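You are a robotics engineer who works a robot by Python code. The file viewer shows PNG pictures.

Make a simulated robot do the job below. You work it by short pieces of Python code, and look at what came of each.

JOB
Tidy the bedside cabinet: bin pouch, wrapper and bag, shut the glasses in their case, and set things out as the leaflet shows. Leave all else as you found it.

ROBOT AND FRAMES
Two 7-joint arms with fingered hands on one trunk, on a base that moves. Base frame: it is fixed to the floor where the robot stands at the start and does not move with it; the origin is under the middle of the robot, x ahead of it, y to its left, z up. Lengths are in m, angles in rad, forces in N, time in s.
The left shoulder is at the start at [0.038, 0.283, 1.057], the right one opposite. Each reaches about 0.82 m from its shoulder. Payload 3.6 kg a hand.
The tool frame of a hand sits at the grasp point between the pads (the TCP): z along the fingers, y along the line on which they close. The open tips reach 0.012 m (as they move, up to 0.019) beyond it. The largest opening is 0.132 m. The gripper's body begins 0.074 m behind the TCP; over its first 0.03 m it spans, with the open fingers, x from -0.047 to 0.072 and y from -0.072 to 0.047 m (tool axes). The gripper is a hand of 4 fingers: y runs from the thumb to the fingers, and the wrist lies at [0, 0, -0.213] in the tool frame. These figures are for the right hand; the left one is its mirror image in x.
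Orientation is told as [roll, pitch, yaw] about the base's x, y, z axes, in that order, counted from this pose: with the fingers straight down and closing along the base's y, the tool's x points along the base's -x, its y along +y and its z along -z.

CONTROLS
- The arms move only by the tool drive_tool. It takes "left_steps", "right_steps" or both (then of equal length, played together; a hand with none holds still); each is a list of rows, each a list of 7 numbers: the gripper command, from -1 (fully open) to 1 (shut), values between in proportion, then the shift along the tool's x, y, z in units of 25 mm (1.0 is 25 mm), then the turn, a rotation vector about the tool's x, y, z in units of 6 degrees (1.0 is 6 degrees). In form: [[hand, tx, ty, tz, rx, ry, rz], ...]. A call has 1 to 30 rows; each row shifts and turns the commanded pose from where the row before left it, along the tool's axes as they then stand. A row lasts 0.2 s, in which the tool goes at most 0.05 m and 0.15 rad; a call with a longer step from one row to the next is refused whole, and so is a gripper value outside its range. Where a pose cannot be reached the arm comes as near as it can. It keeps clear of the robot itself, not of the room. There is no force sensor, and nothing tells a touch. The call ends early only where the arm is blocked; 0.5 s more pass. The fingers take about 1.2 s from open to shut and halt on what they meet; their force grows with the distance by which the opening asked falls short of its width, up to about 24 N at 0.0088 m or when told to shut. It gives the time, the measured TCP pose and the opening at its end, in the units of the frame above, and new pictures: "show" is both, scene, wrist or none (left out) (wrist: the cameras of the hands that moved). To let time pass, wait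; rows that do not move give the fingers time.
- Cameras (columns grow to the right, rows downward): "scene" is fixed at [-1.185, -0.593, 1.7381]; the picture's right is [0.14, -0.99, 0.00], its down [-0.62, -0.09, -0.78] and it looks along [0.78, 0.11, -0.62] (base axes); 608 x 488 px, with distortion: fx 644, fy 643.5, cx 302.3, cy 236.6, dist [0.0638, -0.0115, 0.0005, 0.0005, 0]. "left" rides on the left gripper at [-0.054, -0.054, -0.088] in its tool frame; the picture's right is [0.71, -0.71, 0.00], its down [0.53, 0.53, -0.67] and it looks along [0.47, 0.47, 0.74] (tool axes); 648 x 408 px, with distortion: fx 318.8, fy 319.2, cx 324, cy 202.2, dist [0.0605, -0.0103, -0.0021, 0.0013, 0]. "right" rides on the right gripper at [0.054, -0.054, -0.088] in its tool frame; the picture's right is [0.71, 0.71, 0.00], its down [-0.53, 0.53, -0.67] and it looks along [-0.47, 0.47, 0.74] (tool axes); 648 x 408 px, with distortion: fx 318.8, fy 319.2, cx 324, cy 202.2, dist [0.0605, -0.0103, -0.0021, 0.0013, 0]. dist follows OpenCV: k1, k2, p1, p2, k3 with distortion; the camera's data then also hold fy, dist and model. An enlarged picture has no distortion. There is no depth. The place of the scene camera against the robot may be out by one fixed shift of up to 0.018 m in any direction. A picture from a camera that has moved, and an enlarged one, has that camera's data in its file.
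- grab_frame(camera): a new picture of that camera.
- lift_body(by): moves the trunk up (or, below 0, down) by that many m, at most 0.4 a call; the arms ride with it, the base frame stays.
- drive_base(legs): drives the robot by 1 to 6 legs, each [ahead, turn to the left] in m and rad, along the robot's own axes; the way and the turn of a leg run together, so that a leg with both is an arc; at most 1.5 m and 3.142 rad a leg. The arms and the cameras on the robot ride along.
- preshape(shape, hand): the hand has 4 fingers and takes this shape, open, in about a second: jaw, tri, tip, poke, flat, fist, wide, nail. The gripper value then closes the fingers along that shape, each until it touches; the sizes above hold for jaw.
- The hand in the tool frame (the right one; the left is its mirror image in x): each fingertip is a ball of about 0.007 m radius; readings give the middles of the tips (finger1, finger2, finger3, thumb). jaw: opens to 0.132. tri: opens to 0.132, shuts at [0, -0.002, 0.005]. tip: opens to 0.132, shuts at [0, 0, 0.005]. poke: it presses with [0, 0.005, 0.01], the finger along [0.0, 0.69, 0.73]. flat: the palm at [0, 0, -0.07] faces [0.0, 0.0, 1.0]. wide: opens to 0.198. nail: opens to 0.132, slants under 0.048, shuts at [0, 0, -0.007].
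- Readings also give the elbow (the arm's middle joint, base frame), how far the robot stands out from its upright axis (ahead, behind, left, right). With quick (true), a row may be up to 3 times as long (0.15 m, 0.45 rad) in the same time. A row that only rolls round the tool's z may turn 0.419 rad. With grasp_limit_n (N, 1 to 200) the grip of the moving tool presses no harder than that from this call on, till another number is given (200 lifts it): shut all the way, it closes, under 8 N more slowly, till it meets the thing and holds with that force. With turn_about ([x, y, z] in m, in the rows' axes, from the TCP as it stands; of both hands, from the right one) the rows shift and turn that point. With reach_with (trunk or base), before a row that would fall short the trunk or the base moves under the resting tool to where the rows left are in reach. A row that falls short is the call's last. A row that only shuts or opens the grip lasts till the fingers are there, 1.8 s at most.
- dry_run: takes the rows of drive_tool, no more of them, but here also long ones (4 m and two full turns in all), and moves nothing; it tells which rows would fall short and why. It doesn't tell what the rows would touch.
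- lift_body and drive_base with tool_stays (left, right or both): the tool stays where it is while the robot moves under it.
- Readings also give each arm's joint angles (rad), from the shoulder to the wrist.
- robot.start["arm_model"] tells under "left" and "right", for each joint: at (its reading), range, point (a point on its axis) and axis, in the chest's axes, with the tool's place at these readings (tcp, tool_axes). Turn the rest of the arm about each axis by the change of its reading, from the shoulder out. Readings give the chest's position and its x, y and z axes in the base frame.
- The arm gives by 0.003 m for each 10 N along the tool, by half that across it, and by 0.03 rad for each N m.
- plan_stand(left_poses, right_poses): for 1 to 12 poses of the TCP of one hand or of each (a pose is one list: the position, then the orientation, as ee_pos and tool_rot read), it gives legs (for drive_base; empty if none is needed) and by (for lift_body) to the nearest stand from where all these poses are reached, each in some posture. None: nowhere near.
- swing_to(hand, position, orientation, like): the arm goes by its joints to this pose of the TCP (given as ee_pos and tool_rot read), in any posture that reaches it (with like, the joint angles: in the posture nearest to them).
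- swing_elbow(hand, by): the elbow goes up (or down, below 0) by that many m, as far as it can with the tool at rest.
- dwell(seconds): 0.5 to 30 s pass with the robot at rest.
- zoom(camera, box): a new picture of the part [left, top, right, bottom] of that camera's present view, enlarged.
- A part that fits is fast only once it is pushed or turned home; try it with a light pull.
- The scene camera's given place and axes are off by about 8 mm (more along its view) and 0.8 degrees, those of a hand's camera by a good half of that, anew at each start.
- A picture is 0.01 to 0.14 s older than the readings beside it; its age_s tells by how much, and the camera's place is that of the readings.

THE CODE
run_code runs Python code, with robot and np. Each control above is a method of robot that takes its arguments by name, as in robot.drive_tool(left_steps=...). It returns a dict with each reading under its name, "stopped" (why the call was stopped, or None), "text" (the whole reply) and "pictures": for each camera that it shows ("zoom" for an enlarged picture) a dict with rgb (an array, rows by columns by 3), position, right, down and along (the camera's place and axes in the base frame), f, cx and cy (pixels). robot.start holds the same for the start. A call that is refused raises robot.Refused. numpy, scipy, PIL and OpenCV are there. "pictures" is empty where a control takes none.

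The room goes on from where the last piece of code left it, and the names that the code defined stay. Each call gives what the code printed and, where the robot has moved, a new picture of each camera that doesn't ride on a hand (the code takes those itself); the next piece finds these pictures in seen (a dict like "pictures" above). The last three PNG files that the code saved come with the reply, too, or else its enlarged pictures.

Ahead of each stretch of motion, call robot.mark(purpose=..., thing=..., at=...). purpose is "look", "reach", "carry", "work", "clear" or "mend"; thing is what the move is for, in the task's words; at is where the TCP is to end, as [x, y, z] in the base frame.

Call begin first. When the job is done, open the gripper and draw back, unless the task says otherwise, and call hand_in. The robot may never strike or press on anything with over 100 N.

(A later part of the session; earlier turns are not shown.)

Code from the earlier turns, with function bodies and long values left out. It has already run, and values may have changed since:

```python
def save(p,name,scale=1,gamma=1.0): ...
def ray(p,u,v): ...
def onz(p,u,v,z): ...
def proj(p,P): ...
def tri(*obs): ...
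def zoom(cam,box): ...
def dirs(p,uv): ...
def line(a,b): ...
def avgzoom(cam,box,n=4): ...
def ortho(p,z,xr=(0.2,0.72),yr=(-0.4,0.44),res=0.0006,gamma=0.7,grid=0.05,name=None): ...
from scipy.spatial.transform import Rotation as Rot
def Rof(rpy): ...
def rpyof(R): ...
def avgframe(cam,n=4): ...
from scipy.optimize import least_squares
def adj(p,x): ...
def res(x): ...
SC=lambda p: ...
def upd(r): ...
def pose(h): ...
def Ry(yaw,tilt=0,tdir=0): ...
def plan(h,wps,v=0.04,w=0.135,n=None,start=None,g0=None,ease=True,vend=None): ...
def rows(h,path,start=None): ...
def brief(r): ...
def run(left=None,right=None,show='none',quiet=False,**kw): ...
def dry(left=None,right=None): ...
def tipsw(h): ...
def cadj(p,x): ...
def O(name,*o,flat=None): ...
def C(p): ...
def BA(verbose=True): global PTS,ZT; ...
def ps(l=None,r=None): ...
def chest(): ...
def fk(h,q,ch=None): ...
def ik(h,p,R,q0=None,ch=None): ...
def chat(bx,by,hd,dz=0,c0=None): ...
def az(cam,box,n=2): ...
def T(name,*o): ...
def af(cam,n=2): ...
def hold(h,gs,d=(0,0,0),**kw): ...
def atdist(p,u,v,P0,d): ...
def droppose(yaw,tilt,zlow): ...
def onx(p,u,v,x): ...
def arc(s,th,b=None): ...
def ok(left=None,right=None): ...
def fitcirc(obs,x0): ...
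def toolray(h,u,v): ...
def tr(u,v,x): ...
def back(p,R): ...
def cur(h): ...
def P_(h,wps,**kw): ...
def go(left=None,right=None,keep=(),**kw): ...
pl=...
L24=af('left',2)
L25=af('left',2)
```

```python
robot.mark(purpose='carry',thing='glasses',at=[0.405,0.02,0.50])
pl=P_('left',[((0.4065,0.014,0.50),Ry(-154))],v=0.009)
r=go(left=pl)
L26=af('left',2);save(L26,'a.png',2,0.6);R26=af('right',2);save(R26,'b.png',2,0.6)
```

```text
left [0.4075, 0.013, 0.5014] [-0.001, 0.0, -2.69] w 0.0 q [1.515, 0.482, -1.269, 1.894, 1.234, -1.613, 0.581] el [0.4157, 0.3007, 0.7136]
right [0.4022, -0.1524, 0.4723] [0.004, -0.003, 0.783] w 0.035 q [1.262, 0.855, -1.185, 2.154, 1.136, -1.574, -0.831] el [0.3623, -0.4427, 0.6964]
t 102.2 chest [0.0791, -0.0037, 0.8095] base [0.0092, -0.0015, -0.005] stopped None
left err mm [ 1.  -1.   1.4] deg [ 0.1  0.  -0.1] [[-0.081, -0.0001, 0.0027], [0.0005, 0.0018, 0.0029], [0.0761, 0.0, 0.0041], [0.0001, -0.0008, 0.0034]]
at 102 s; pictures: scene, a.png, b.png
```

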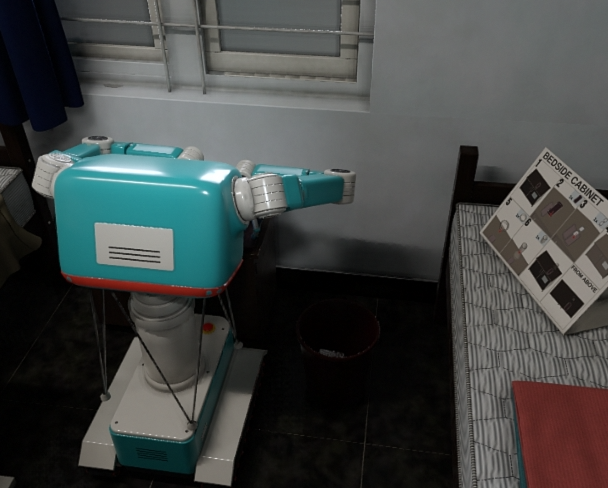

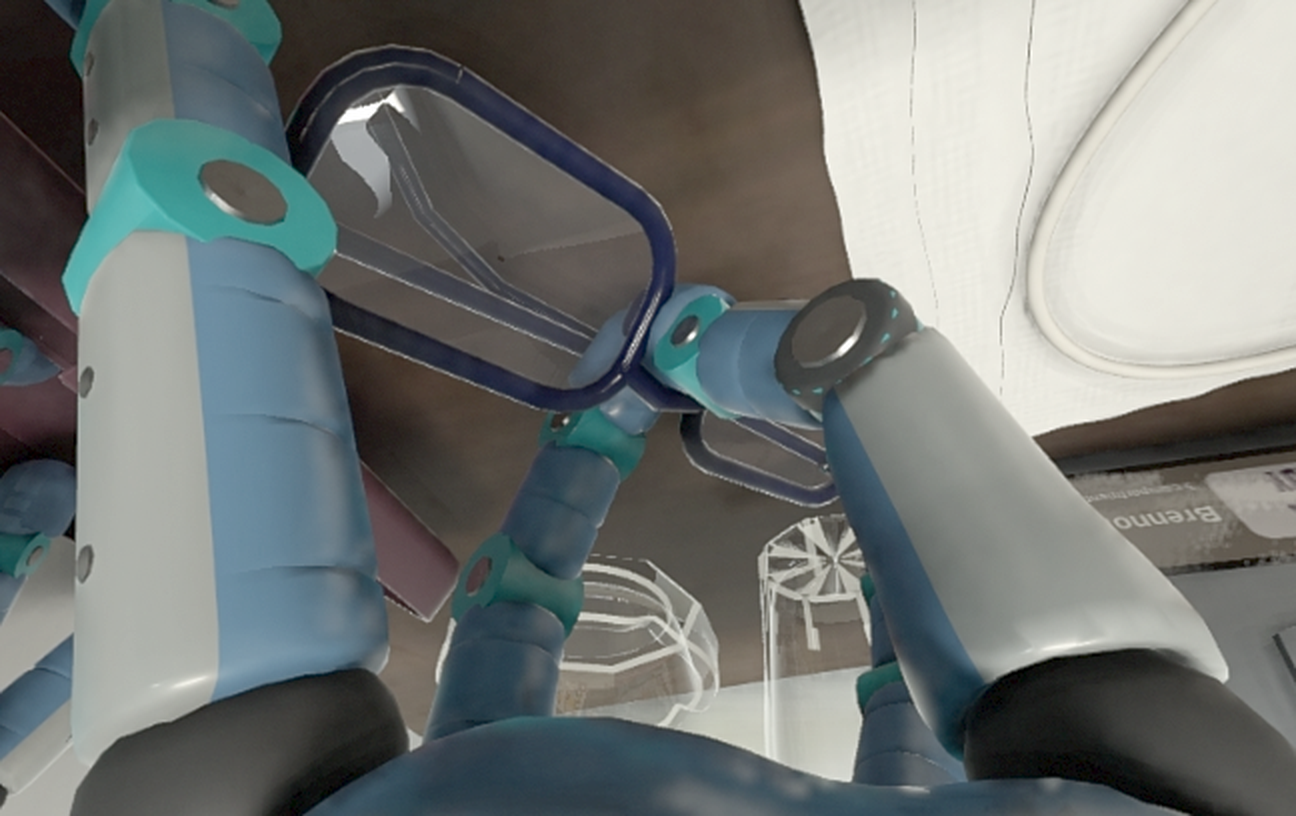

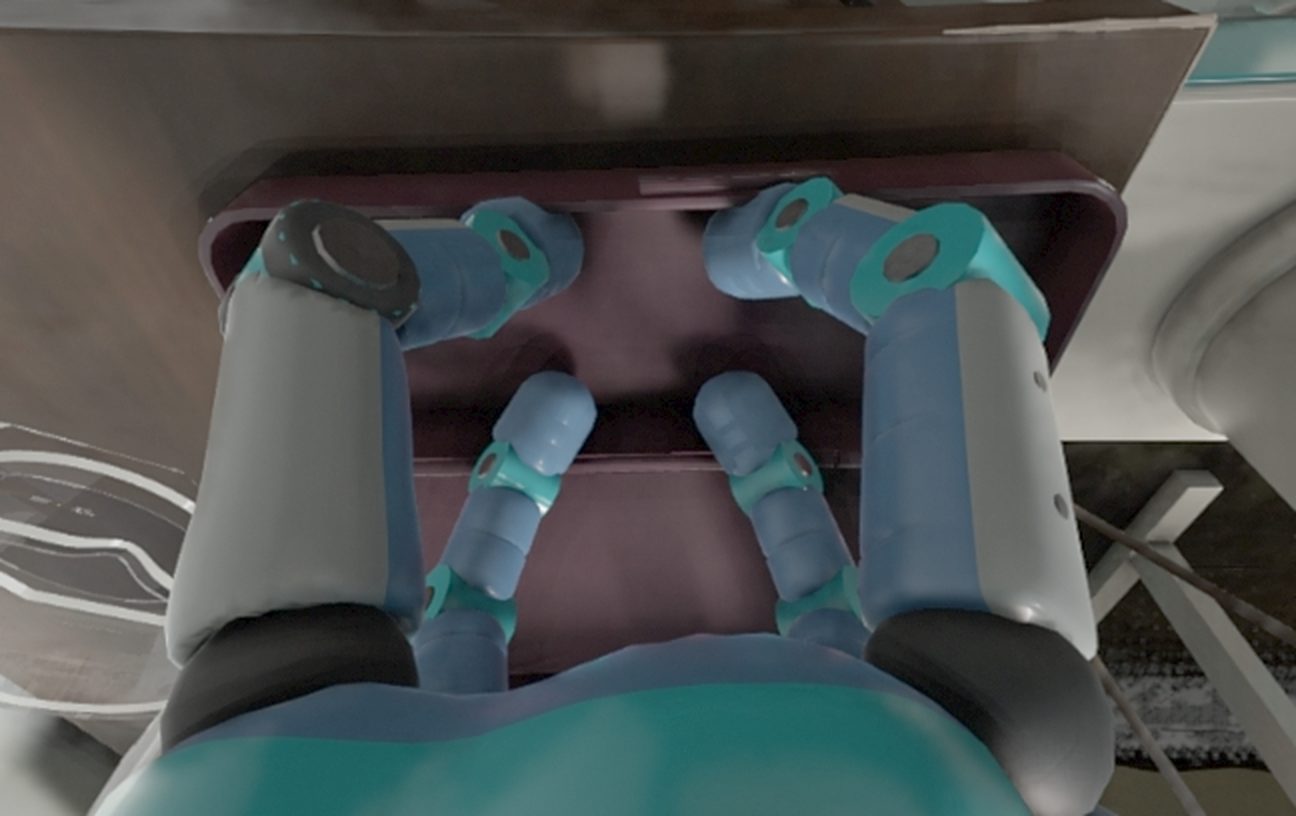

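```python
def casepose(p,right_pts,hinge_pts,ends,z=0.4645,s=2):
    A=[onz(C(p),u/s,v/s,z) for u,v in right_pts];B=[onz(C(p),u/s,v/s,z) for u,v in hinge_pts];E=[onz(C(p),u/s,v/s,z) for u,v in ends]
    print('right wall',A,'heading',np.degrees(np.arctan2(*(A[0]-A[1])[[1,0]])),'hinge',B,'ends',E,'x mid',(E[0][0]+E[1][0])/2)
casepose(R26,[(260,213),(1060,188)],[(640,455)],[(197,250),(1128,215)])
robot.mark(purpose='carry',thing='glasses case',at=[0.402,-0.009,0.467])
pl=P_('left',[((0.404,0.07,0.545),Ry(-165)),((0.40,0.15,0.555),Ry(-180))],v=0.016)
pr0=P_('right',[((0.403,-0.009,0.4645),Ry(46.5),0.46)],v=0.016)
pr=[(cur('right')[0],cur('right')[1],0.46)]*3+pr0
print(len(pl),len(pr),[round(a[0][1]-b[0][1],3) for a,b in zip(pl+[pl[-1]]*5,pr)])
```

```text
right wall [array([ 0.4609, -0.181 ,  0.4645]), array([ 0.3403, -0.1843,  0.4645])] heading 1.5371361161351726 hinge [array([ 0.4033, -0.1263,  0.4645])] ends [array([ 0.4733, -0.1746,  0.4645]), array([ 0.3284, -0.1797,  0.4645])] x mid 0.40085706451826963
11 14 [np.float64(0.174), np.float64(0.185), np.float64(0.196), np.float64(0.201), np.float64(0.201), np.float64(0.201), np.float64(0.202), np.float64(0.203), np.float64(0.203), np.float64(0.201), np.float64(0.191), np.float64(0.176), np.float64(0.164), np.float64(0.159)]
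at 102 s; pictures: none, as the robot has not moved
```

```python
pr=[(cur('right')[0],cur('right')[1],0.48)]*3+P_('right',[((0.402,-0.007,0.464),Ry(43.7),0.48)],v=0.016,g0=0.48)
pr=[(p,R,0.46) for p,R,g in pr]
r=go(left=pl,right=pr,keep=('right',))
L27=af('left',2);save(L27,'a.png',2,0.6);R27=af('right',2);save(R27,'b.png',2,0.6)
```

```text
left [0.3996, 0.1511, 0.553] [0.005, -0.003, -3.14] w 0.0 q [1.48, 0.969, -1.166, 2.271, 1.393, -1.592, 0.042] el [0.3835, 0.4406, 0.7669]
right [0.4027, -0.0068, 0.4715] [0.004, 0.003, 0.774] w 0.0349 q [1.401, 0.393, -1.227, 1.819, 1.117, -1.658, -0.698] el [0.3985, -0.2971, 0.674]
t 105.5 chest [0.079, -0.0041, 0.8091] base [0.0092, -0.0015, -0.005] stopped None
left err mm [-0.4  1.1 -2. ] deg [-0.3  0.2  0.1] [[-0.081, -0.0001, 0.0027], [0.0005, 0.0018, 0.0029], [0.0761, 0.0, 0.0041], [0.0001, -0.0008, 0.0034]]
right err mm [0.7 0.2 7.5] deg [0.  0.3 0.6] [[0.0245, 0.0004, 0.0045], [-0.0004, 0.024, 0.0046], [-0.0235, 0.0003, 0.0068], [0.0002, -0.0244, 0.0046]]
at 105 s; pictures: scene, a.png, b.png
```

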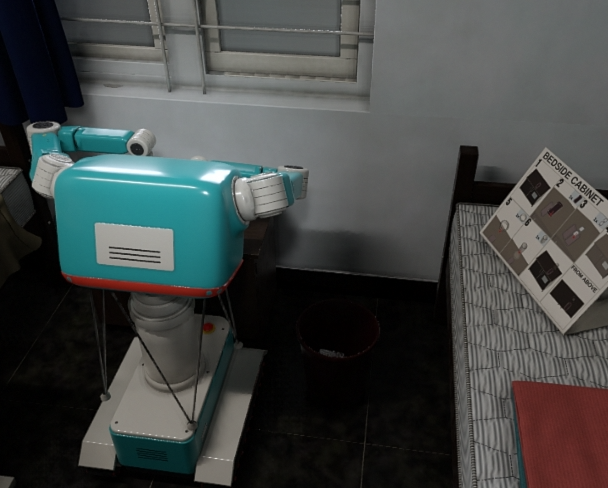

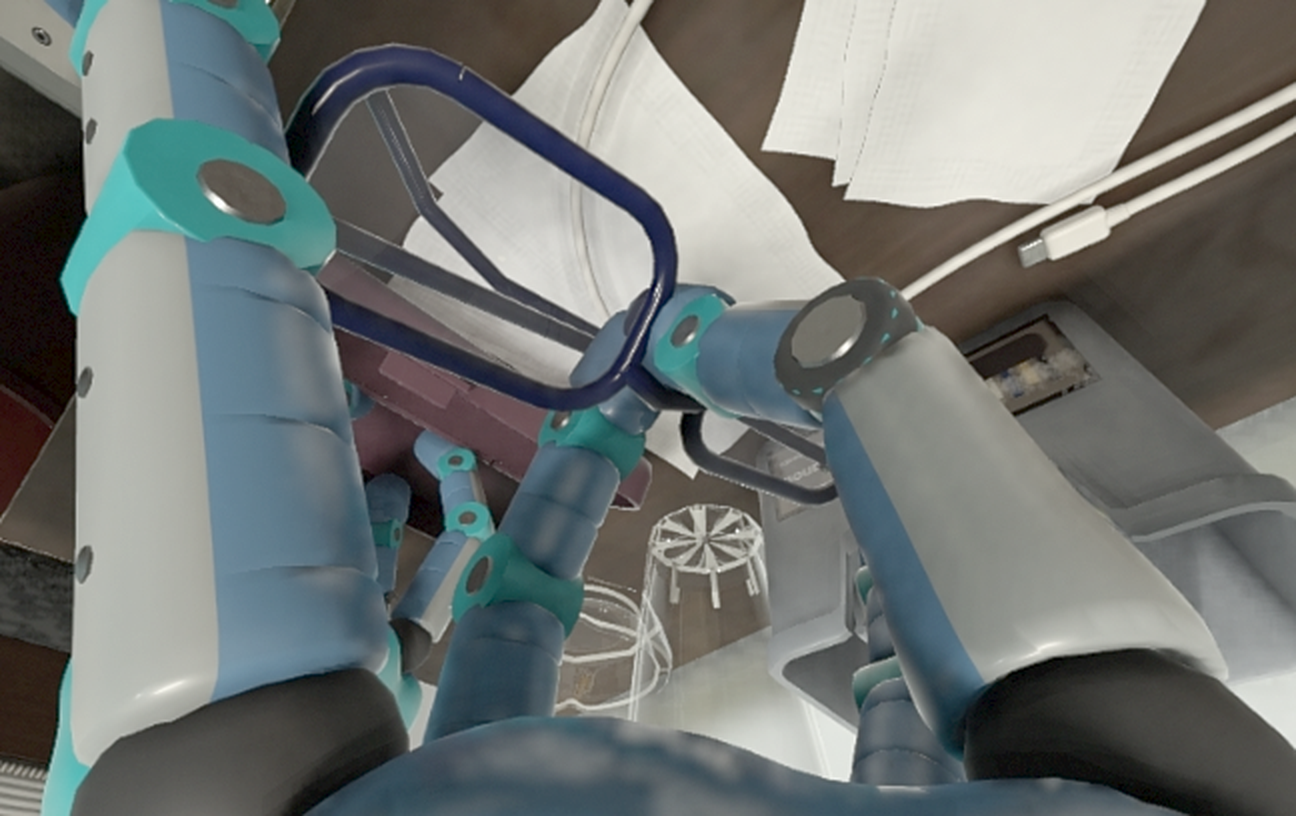

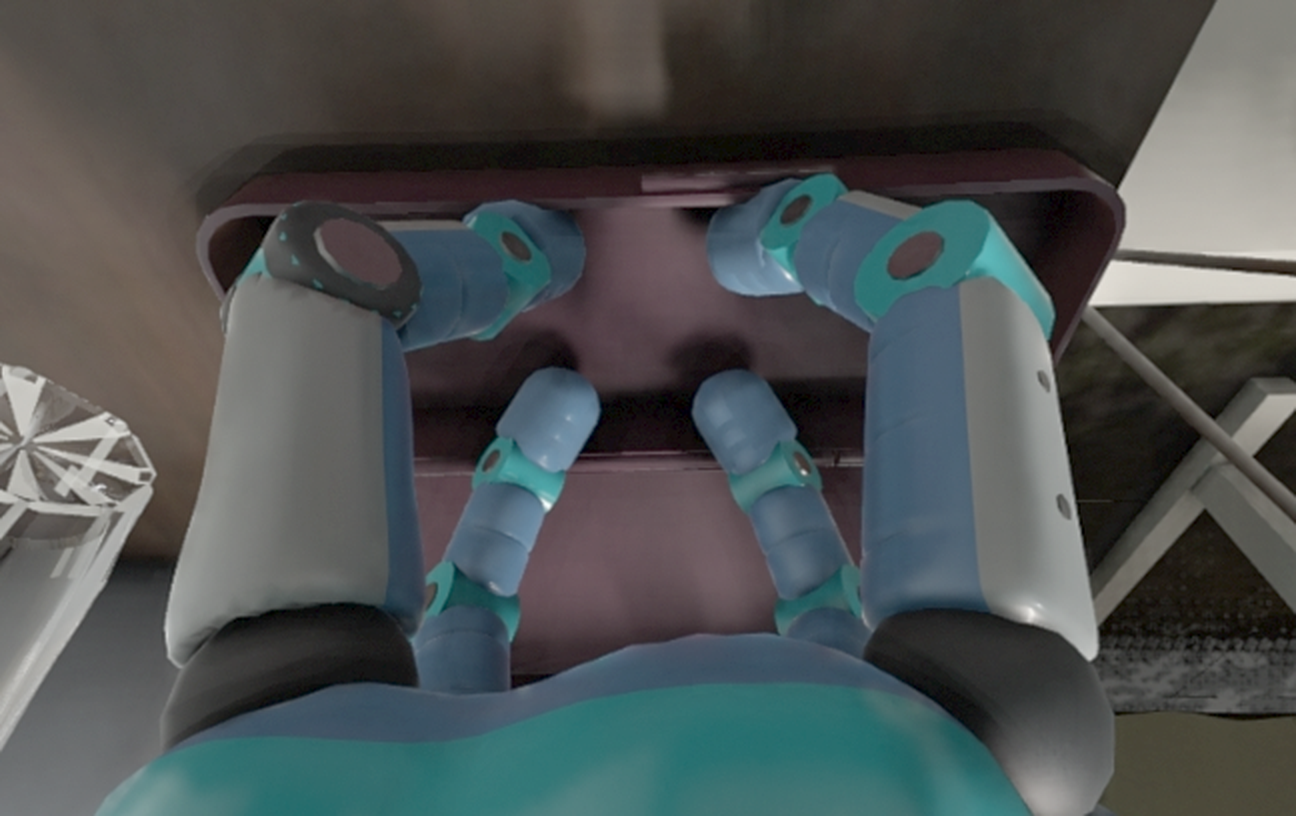

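```python
casepose(R27,[(260,209),(1060,185)],[(640,455)],[(195,248),(1126,212)])
robot.mark(purpose='clear',thing='glasses case',at=[0.40,-0.18,0.55])
c0=cur('right')
pr=[(c0[0]+[0,0,0.004],c0[1],0.62),(c0[0]+[0,0,0.009],c0[1],0.66)]
pr+=plan('right',[((0.402,-0.012,0.505),Ry(43.7),0.66),((0.40,-0.09,0.545),Ry(44),0.0),((0.40,-0.18,0.55),Ry(45),-1)],start=(pr[-1][0],pr[-1][1]),g0=0.66,v=0.032)
r=go(right=pr)
R28=af('right',2);save(R28,'b.png',2,0.6)
# glasses model from L24 (lying on the top)
ctr24=[(312,172),(325,115),(365,55),(420,36),(470,50),(540,115),(600,180),(650,228),(667,275),(650,320),(607,366),(565,377),(520,362),(450,305),(380,245),(328,205),(312,172)]
far24=[(668,408),(652,435),(660,465),(720,503),(780,533),(820,530),(870,495),(895,462),(880,435),(840,400),(805,370),(765,362),(720,378),(668,408)]
def dens(pts):
    P=np.array([onz(C(L24),u/2,v/2,0.463) for u,v in pts]);return np.vstack([np.linspace(a,b,40) for a,b in zip(P[:-1],P[1:])])
gc=np.array([0.407,0.012,0.463]);gR=Rot.from_euler('z',26,degrees=True).as_matrix()
toG=lambda P:(np.array(P)-gc)@gR
Gn,Gf=toG(dens(ctr24)),toG(dens(far24))
Gp=toG([onz(C(L24),u/2,v/2,0.463) for u,v in((502,70),(501,239),(607,368),(622,403))])
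on=[(300,130),(335,82),(395,60),(540,135),(620,190),(662,240),(655,305),(600,390),(560,400),(480,370),(400,338),(345,316)]
of=[(690,425),(698,455),(750,480),(810,495)]
op=np.array([(462,73),(499,258),(628,368),(658,402)])
pl_,Rl_=pose('left');cL=C(L27)
def res(x):
    Rg=Rot.from_rotvec(x[3:]).as_matrix();f=lambda G:proj(cL,G@Rg.T+pl_+x[:3])*2
    r=list((f(Gp)-op).ravel())
    for G,o in((Gn,on),(Gf,of)):
        q=f(G);r+=[np.min(np.linalg.norm(q-np.array(k),axis=1)) for k in o]
    return np.array(r)
s_=least_squares(res,[0,0,0.003,0,0,0],x_scale=[.01,.01,.01,.1,.1,.1]);GX=s_.x
print(GX[:3],Rot.from_rotvec(GX[3:]).as_euler('xyz',degrees=True),np.abs(s_.fun).round(0))
```

```text
right wall [array([ 0.4592, -0.0377,  0.4645]), array([ 0.3394, -0.0393,  0.4645])] heading 0.7404209601228002 hinge [array([0.4028, 0.0179, 0.4645])] ends [array([ 0.4719, -0.0313,  0.4645]), array([ 0.3278, -0.0346,  0.4645])] x mid 0.39986313383912825
left [0.4001, 0.1512, 0.5532] [0.005, -0.003, -3.14] w 0.0 q [1.478, 0.969, -1.166, 2.271, 1.393, -1.592, 0.042] el [0.3816, 0.4395, 0.7631]
right [0.4023, -0.1803, 0.5511] [0.0, 0.003, 0.782] w 0.1262 q [1.367, 0.997, -1.056, 2.286, 1.365, -1.658, -0.813] el [0.3649, -0.467, 0.7471]
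t 108.1 chest [0.0797, -0.004, 0.8096] base [0.0092, -0.0015, -0.005] stopped None
right err mm [ 2.3 -0.3  1.1] deg [-0.1  0.1 -0.2] [[0.0727, 0.0, 0.0047], [0.0001, 0.0726, 0.0045], [-0.0732, 0.0003, 0.0048], [-0.0001, -0.0716, 0.0047]]
[-0.0019  0.0053 -0.0019] [-27.7981  12.9477   6.5689] [1. 1. 2. 5. 3. 5. 5. 6. 1. 0. 1. 0. 1. 3. 1. 4. 2. 3. 4. 7. 1. 2. 3. 7.]
at 108 s; pictures: scene, b.png
```

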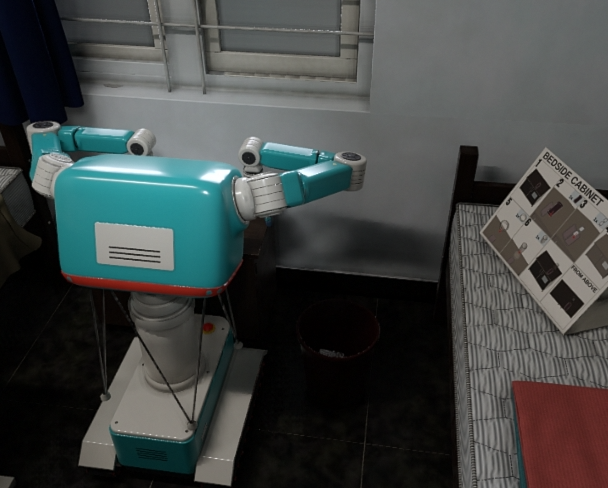

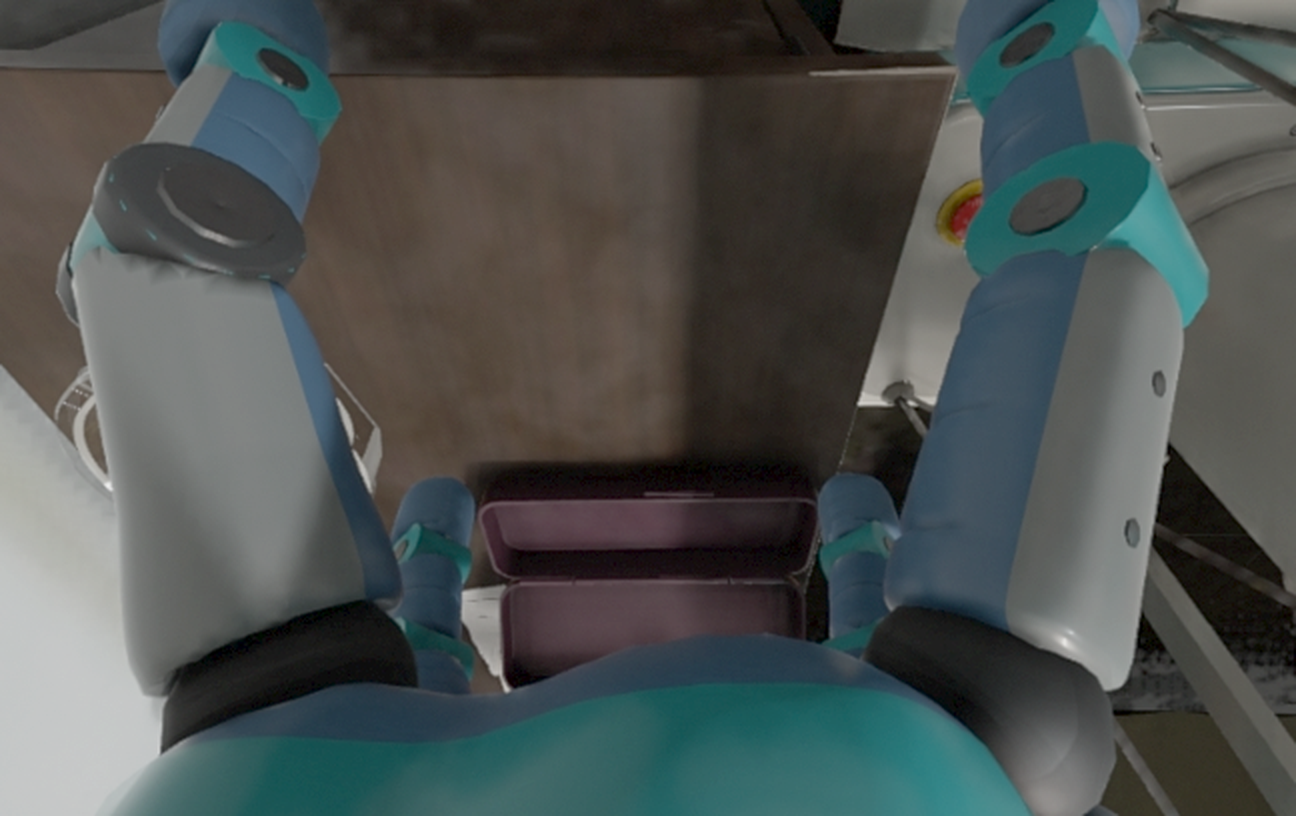

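```python
robot.mark(purpose='carry',thing='glasses',at=[0.402,-0.012,0.482])
pl=P_('left',[((0.40,0.07,0.565),Ry(-183)),((0.401,0.0,0.55),Ry(-186)),((0.402,-0.012,0.512),Ry(-186))],v=0.022)
r=go(left=pl)
L29=af('left',2);save(L29,'a.png',2,0.55);R29=az('right',(210,200,440,350),2);save(R29,'b.png',2,0.55)
ortho(C(L29),0.4645,xr=(0.30,0.50),yr=(-0.07,0.08),res=0.00022,gamma=0.5,grid=0.01,name='c.png');
```

```text
left [0.4018, -0.0125, 0.513] [-0.001, 0.002, 3.037] w 0.0 q [1.606, 0.421, -1.312, 1.85, 1.29, -1.58, 0.079] el [0.4244, 0.2751, 0.7332]
right [0.4023, -0.1801, 0.5509] [0.0, 0.002, 0.783] w 0.1311 q [1.368, 0.997, -1.056, 2.286, 1.365, -1.66, -0.812] el [0.3623, -0.4651, 0.7472]
t 110.8 chest [0.0798, -0.004, 0.8092] base [0.0092, -0.0015, -0.005] stopped None
left err mm [-0.2 -0.5  1. ] deg [ 0.  -0.1  0. ] [[-0.082, -0.0004, 0.0017], [0.0005, 0.0018, 0.0029], [0.0761, 0.0, 0.0041], [0.0001, -0.0008, 0.0034]]
at 111 s; pictures: scene, a.png, b.png, c.png
```

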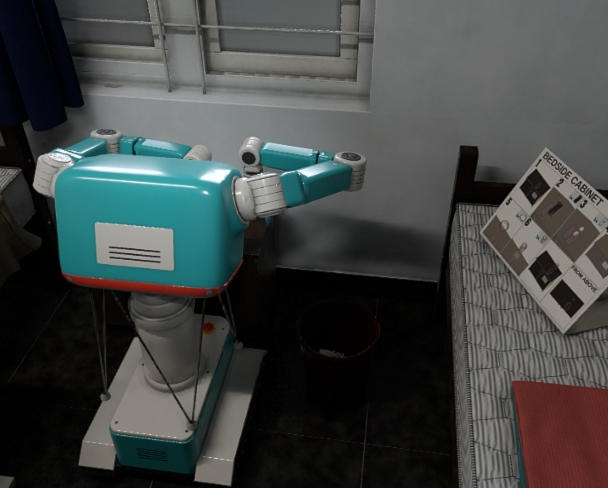

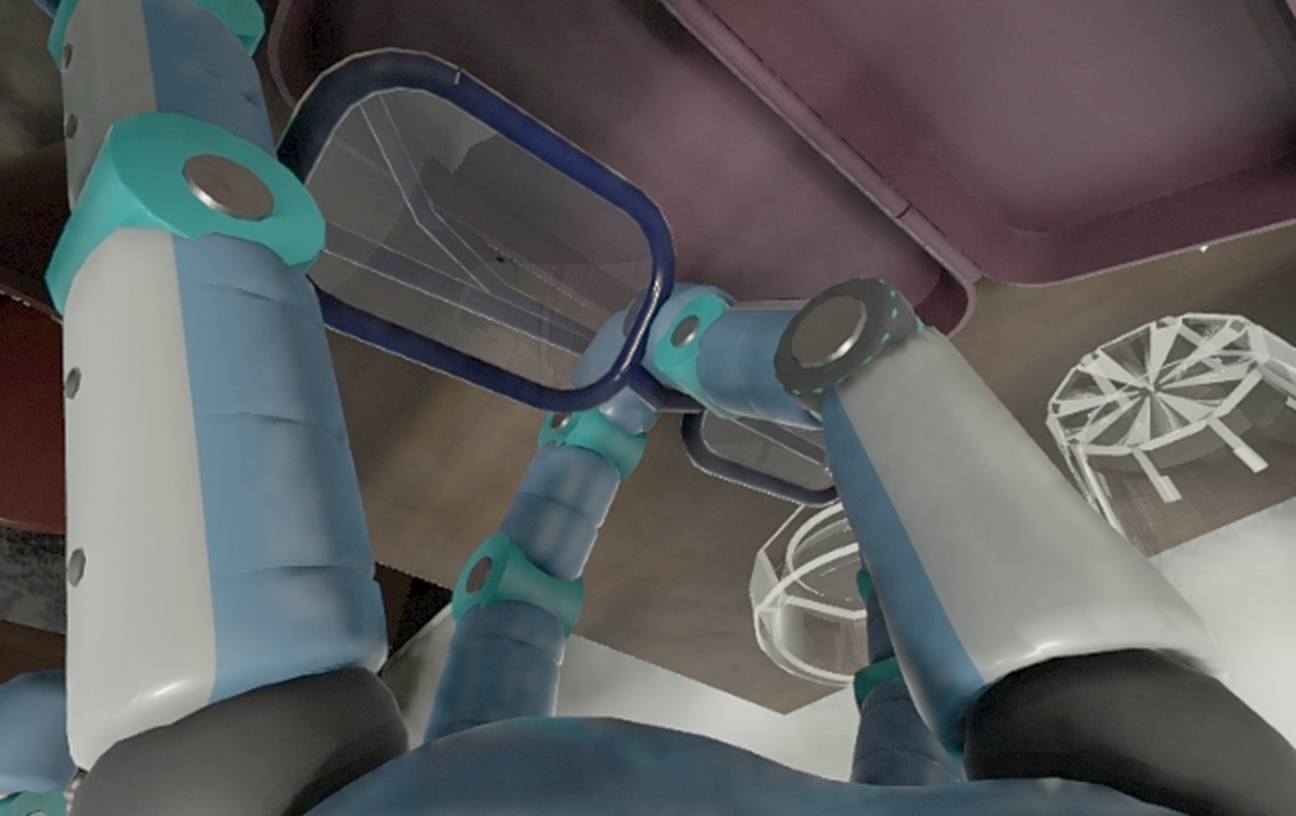

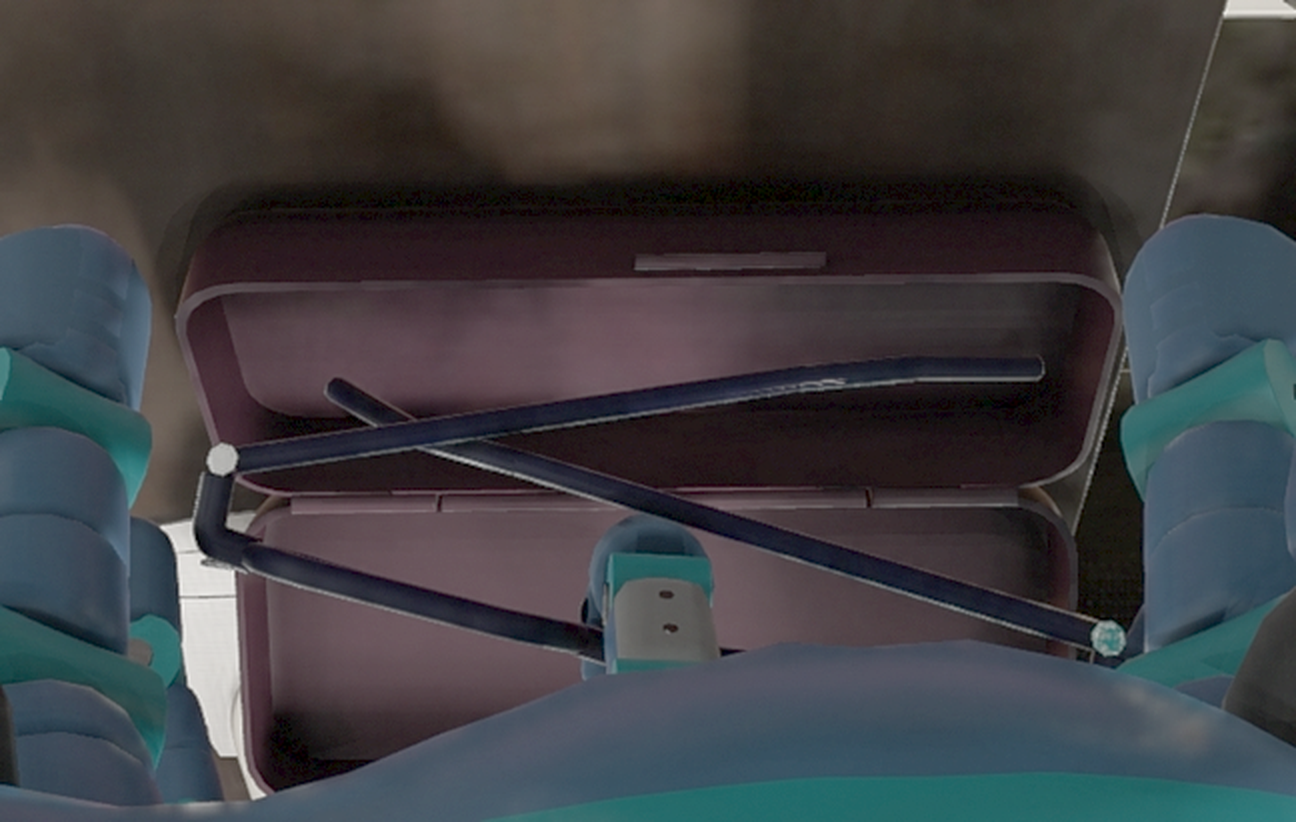

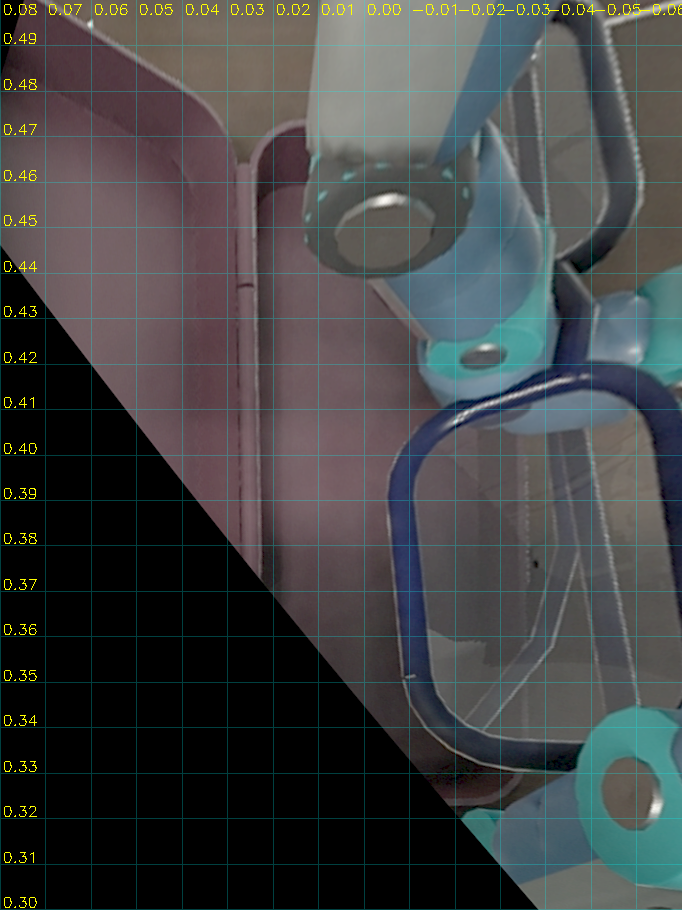

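```python
def ony(p,u,v,y):
    o,d=ray(C(p),u,v);return o+d*(y-o[1])/d[1]
print([ony(R29,u/2,v/2,y) for u,v,y in((1043,368,-0.008),(332,385,-0.008),(222,459,-0.02),(1108,638,-0.025),(205,560,-0.012))])
pl=P_('left',[((0.4005,-0.011,0.483),Ry(-186))],v=0.006)
r=go(left=pl)
L30=af('left',2);save(L30,'a.png',2,0.55);R30=az('right',(210,200,440,350),2);save(R30,'b.png',2,0.55)
```

```text
[array([ 0.3323, -0.008 ,  0.4591]), array([ 0.4524, -0.008 ,  0.4625]), array([ 0.4649, -0.02  ,  0.4849]), array([ 0.3355, -0.025 ,  0.5171]), array([ 0.4666, -0.012 ,  0.4975])]
left [0.4, -0.0103, 0.4826] [-0.001, 0.004, 3.037] w 0.0 q [1.559, 0.412, -1.354, 1.824, 1.232, -1.538, 0.063] el [0.4201, 0.2779, 0.7177]
right [0.4023, -0.1801, 0.5508] [0.0, 0.002, 0.783] w 0.1311 q [1.368, 0.997, -1.056, 2.286, 1.365, -1.66, -0.812] el [0.3623, -0.4651, 0.7472]
t 112.7 chest [0.0798, -0.004, 0.8092] base [0.0092, -0.0015, -0.005] stopped None
left err mm [-0.5  0.7 -0.4] deg [ 0.  -0.2  0. ] [[-0.0842, 0.0007, 0.0006], [-0.0002, 0.0045, 0.0044], [0.0779, -0.0002, 0.0042], [0.0001, -0.0031, 0.0047]]
at 113 s; pictures: scene, a.png, b.png
```

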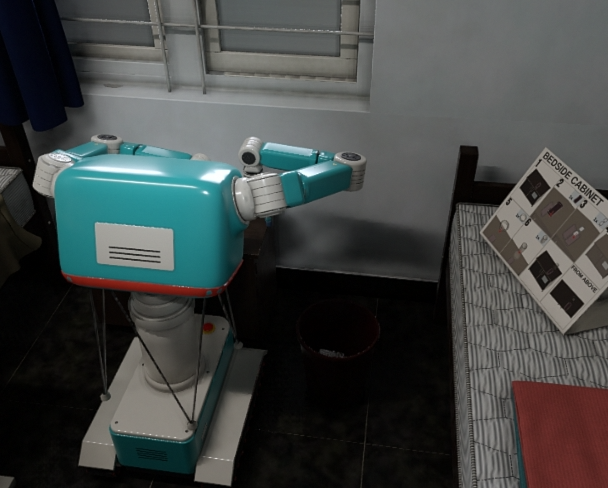

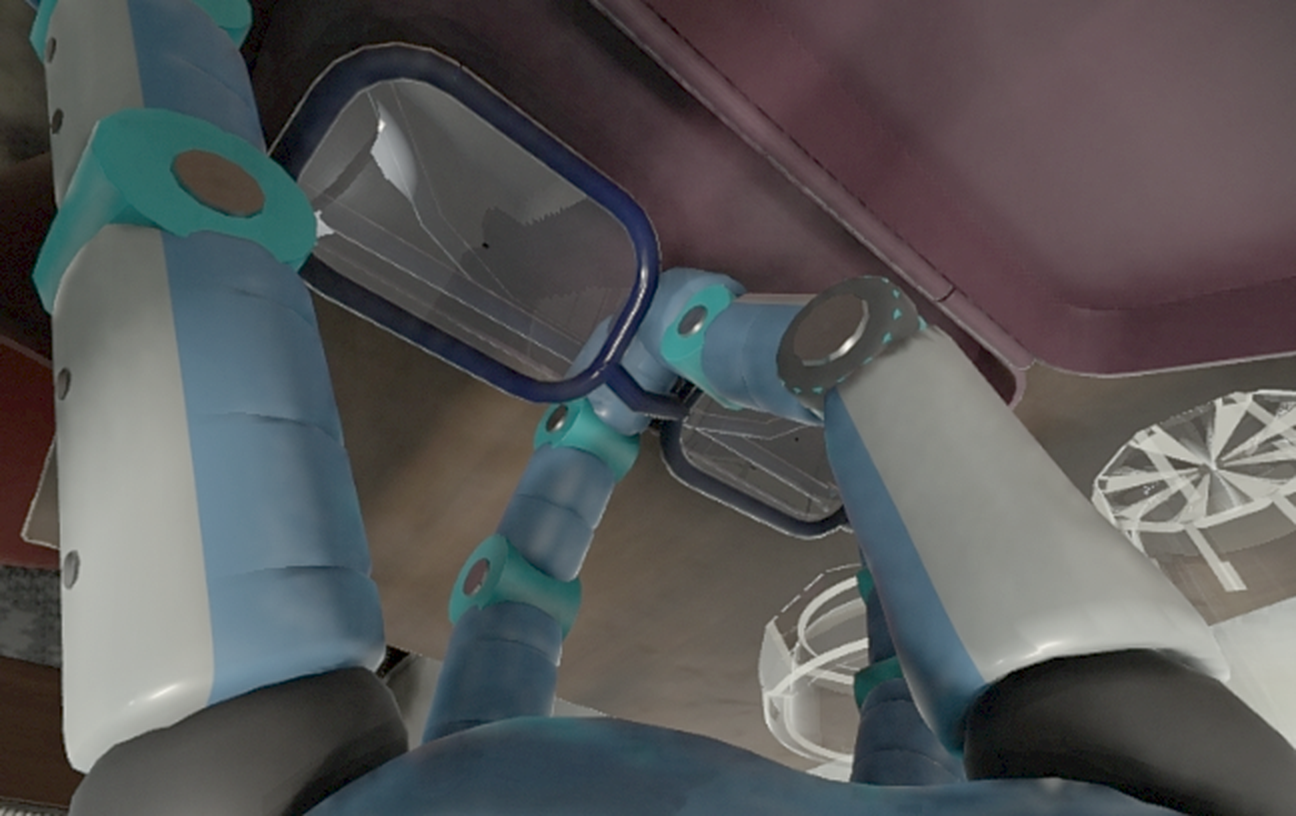

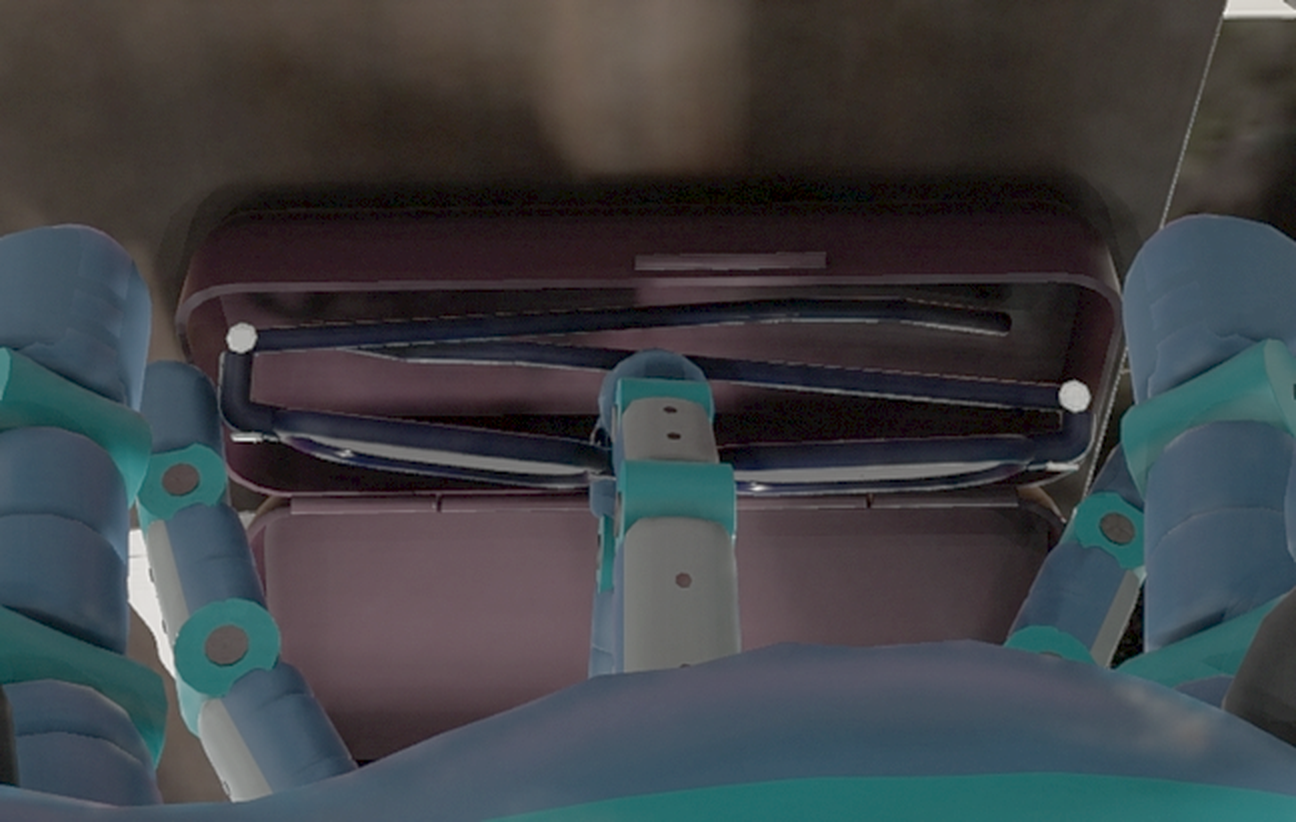

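```python
robot.mark(purpose='clear',thing='glasses',at=[0.40,-0.01,0.482])
r=hold('left',[0.8,0.6,0.4,0.3])
L31=af('left',2);save(L31,'a.png',2,0.55);R31=az('right',(210,200,440,350),2);save(R31,'b.png',2,0.55)
```

```text
left [0.4002, -0.0104, 0.4831] [0.003, 0.003, 3.037] w 0.052 q [1.559, 0.414, -1.353, 1.826, 1.232, -1.536, 0.061] el [0.4206, 0.2793, 0.716]
right [0.4022, -0.1801, 0.5508] [0.0, 0.002, 0.783] w 0.1311 q [1.368, 0.997, -1.056, 2.286, 1.365, -1.66, -0.812] el [0.3623, -0.4651, 0.7472]
t 115.0 chest [0.0797, -0.0039, 0.8092] base [0.0092, -0.0015, -0.005] stopped None
[[-0.0933, 0.0003, -0.0079], [-0.0002, 0.0359, 0.005], [0.0955, -0.0005, -0.01], [-0.0002, -0.0312, 0.0052]]
at 115 s; pictures: scene, a.png, b.png
```

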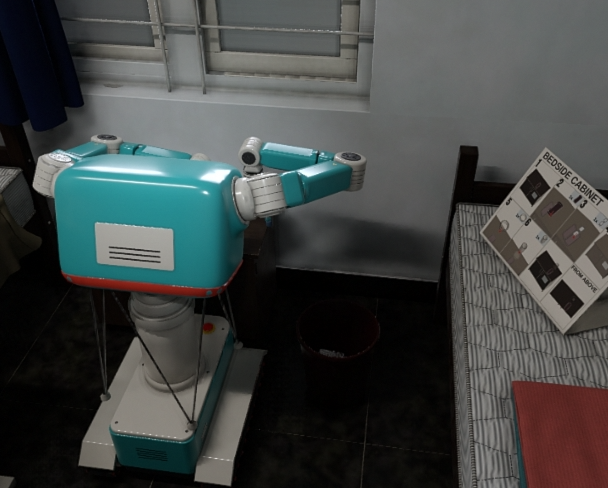

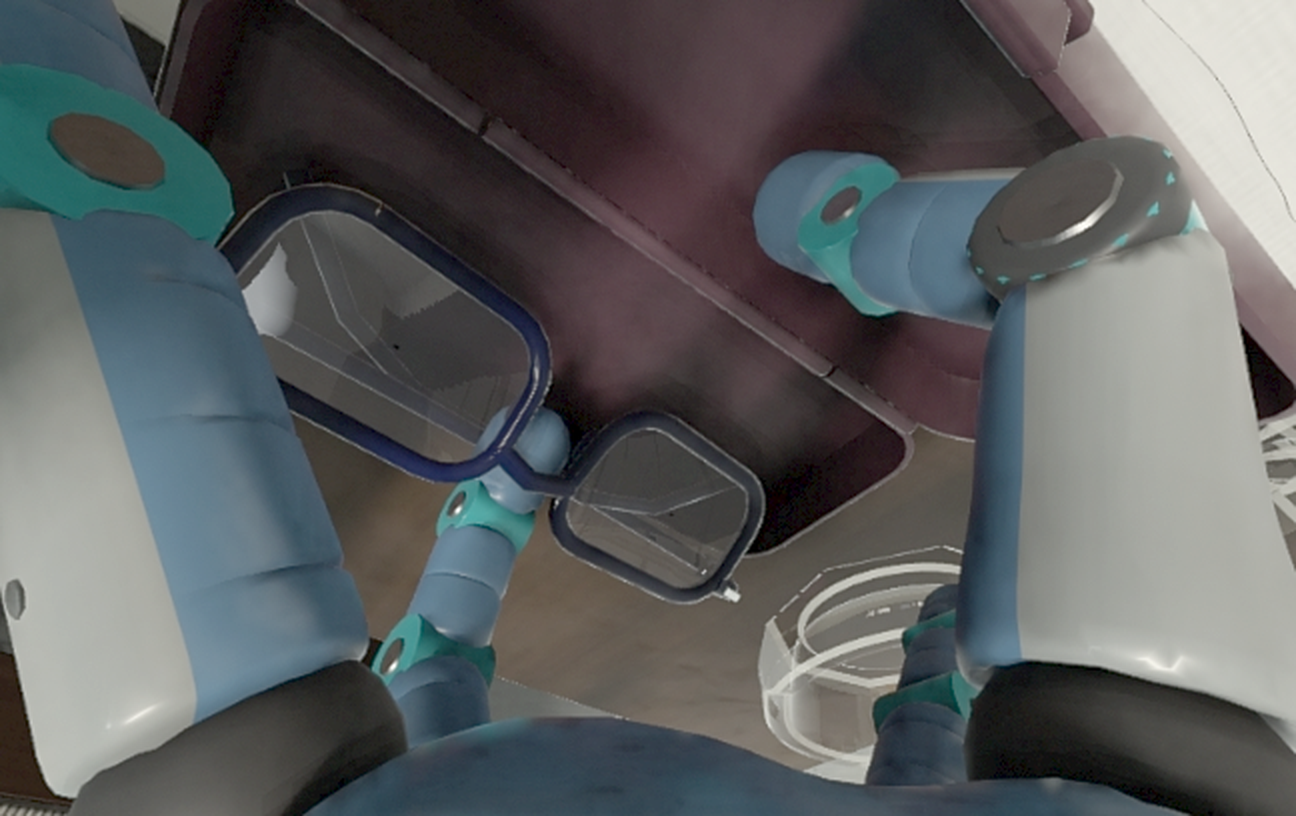

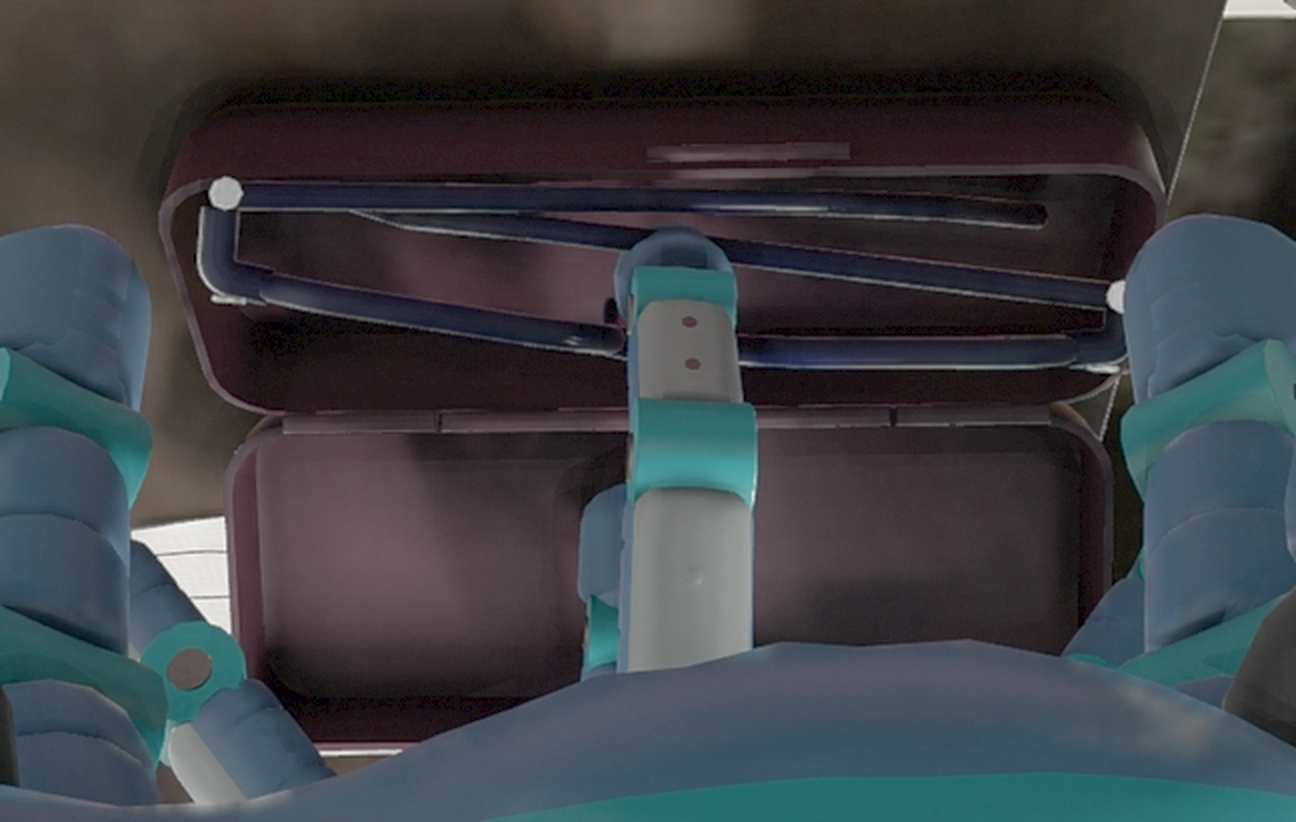

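```python
L32=az('left',(200,165,350,275),3);save(L32,'a.png',2,0.5)
R32=az('right',(290,215,370,300),3);save(R32,'b.png',2,0.5)
L31=af('left',3);ortho(C(L31),0.4645,xr=(0.30,0.50),yr=(-0.10,0.06),res=0.00022,gamma=0.45,grid=0.01,name='c.png')
R31=az('right',(210,200,440,350),2)
print(tipsw('left'))
print(T('far metal',(L31,2,729,594),(R31,2,228,298)))
```

```text
[[ 0.3074 -0.0009  0.4907]
 [ 0.3963 -0.0461  0.4782]
 [ 0.4952 -0.0198  0.4934]
 [ 0.4033  0.0206  0.4778]]
far metal [ 0.4588 -0.0538  0.48  ] [0.0005, 0.0005]
[ 0.4588 -0.0538  0.48  ]
at 116 s; pictures: a.png, b.png, c.png
```

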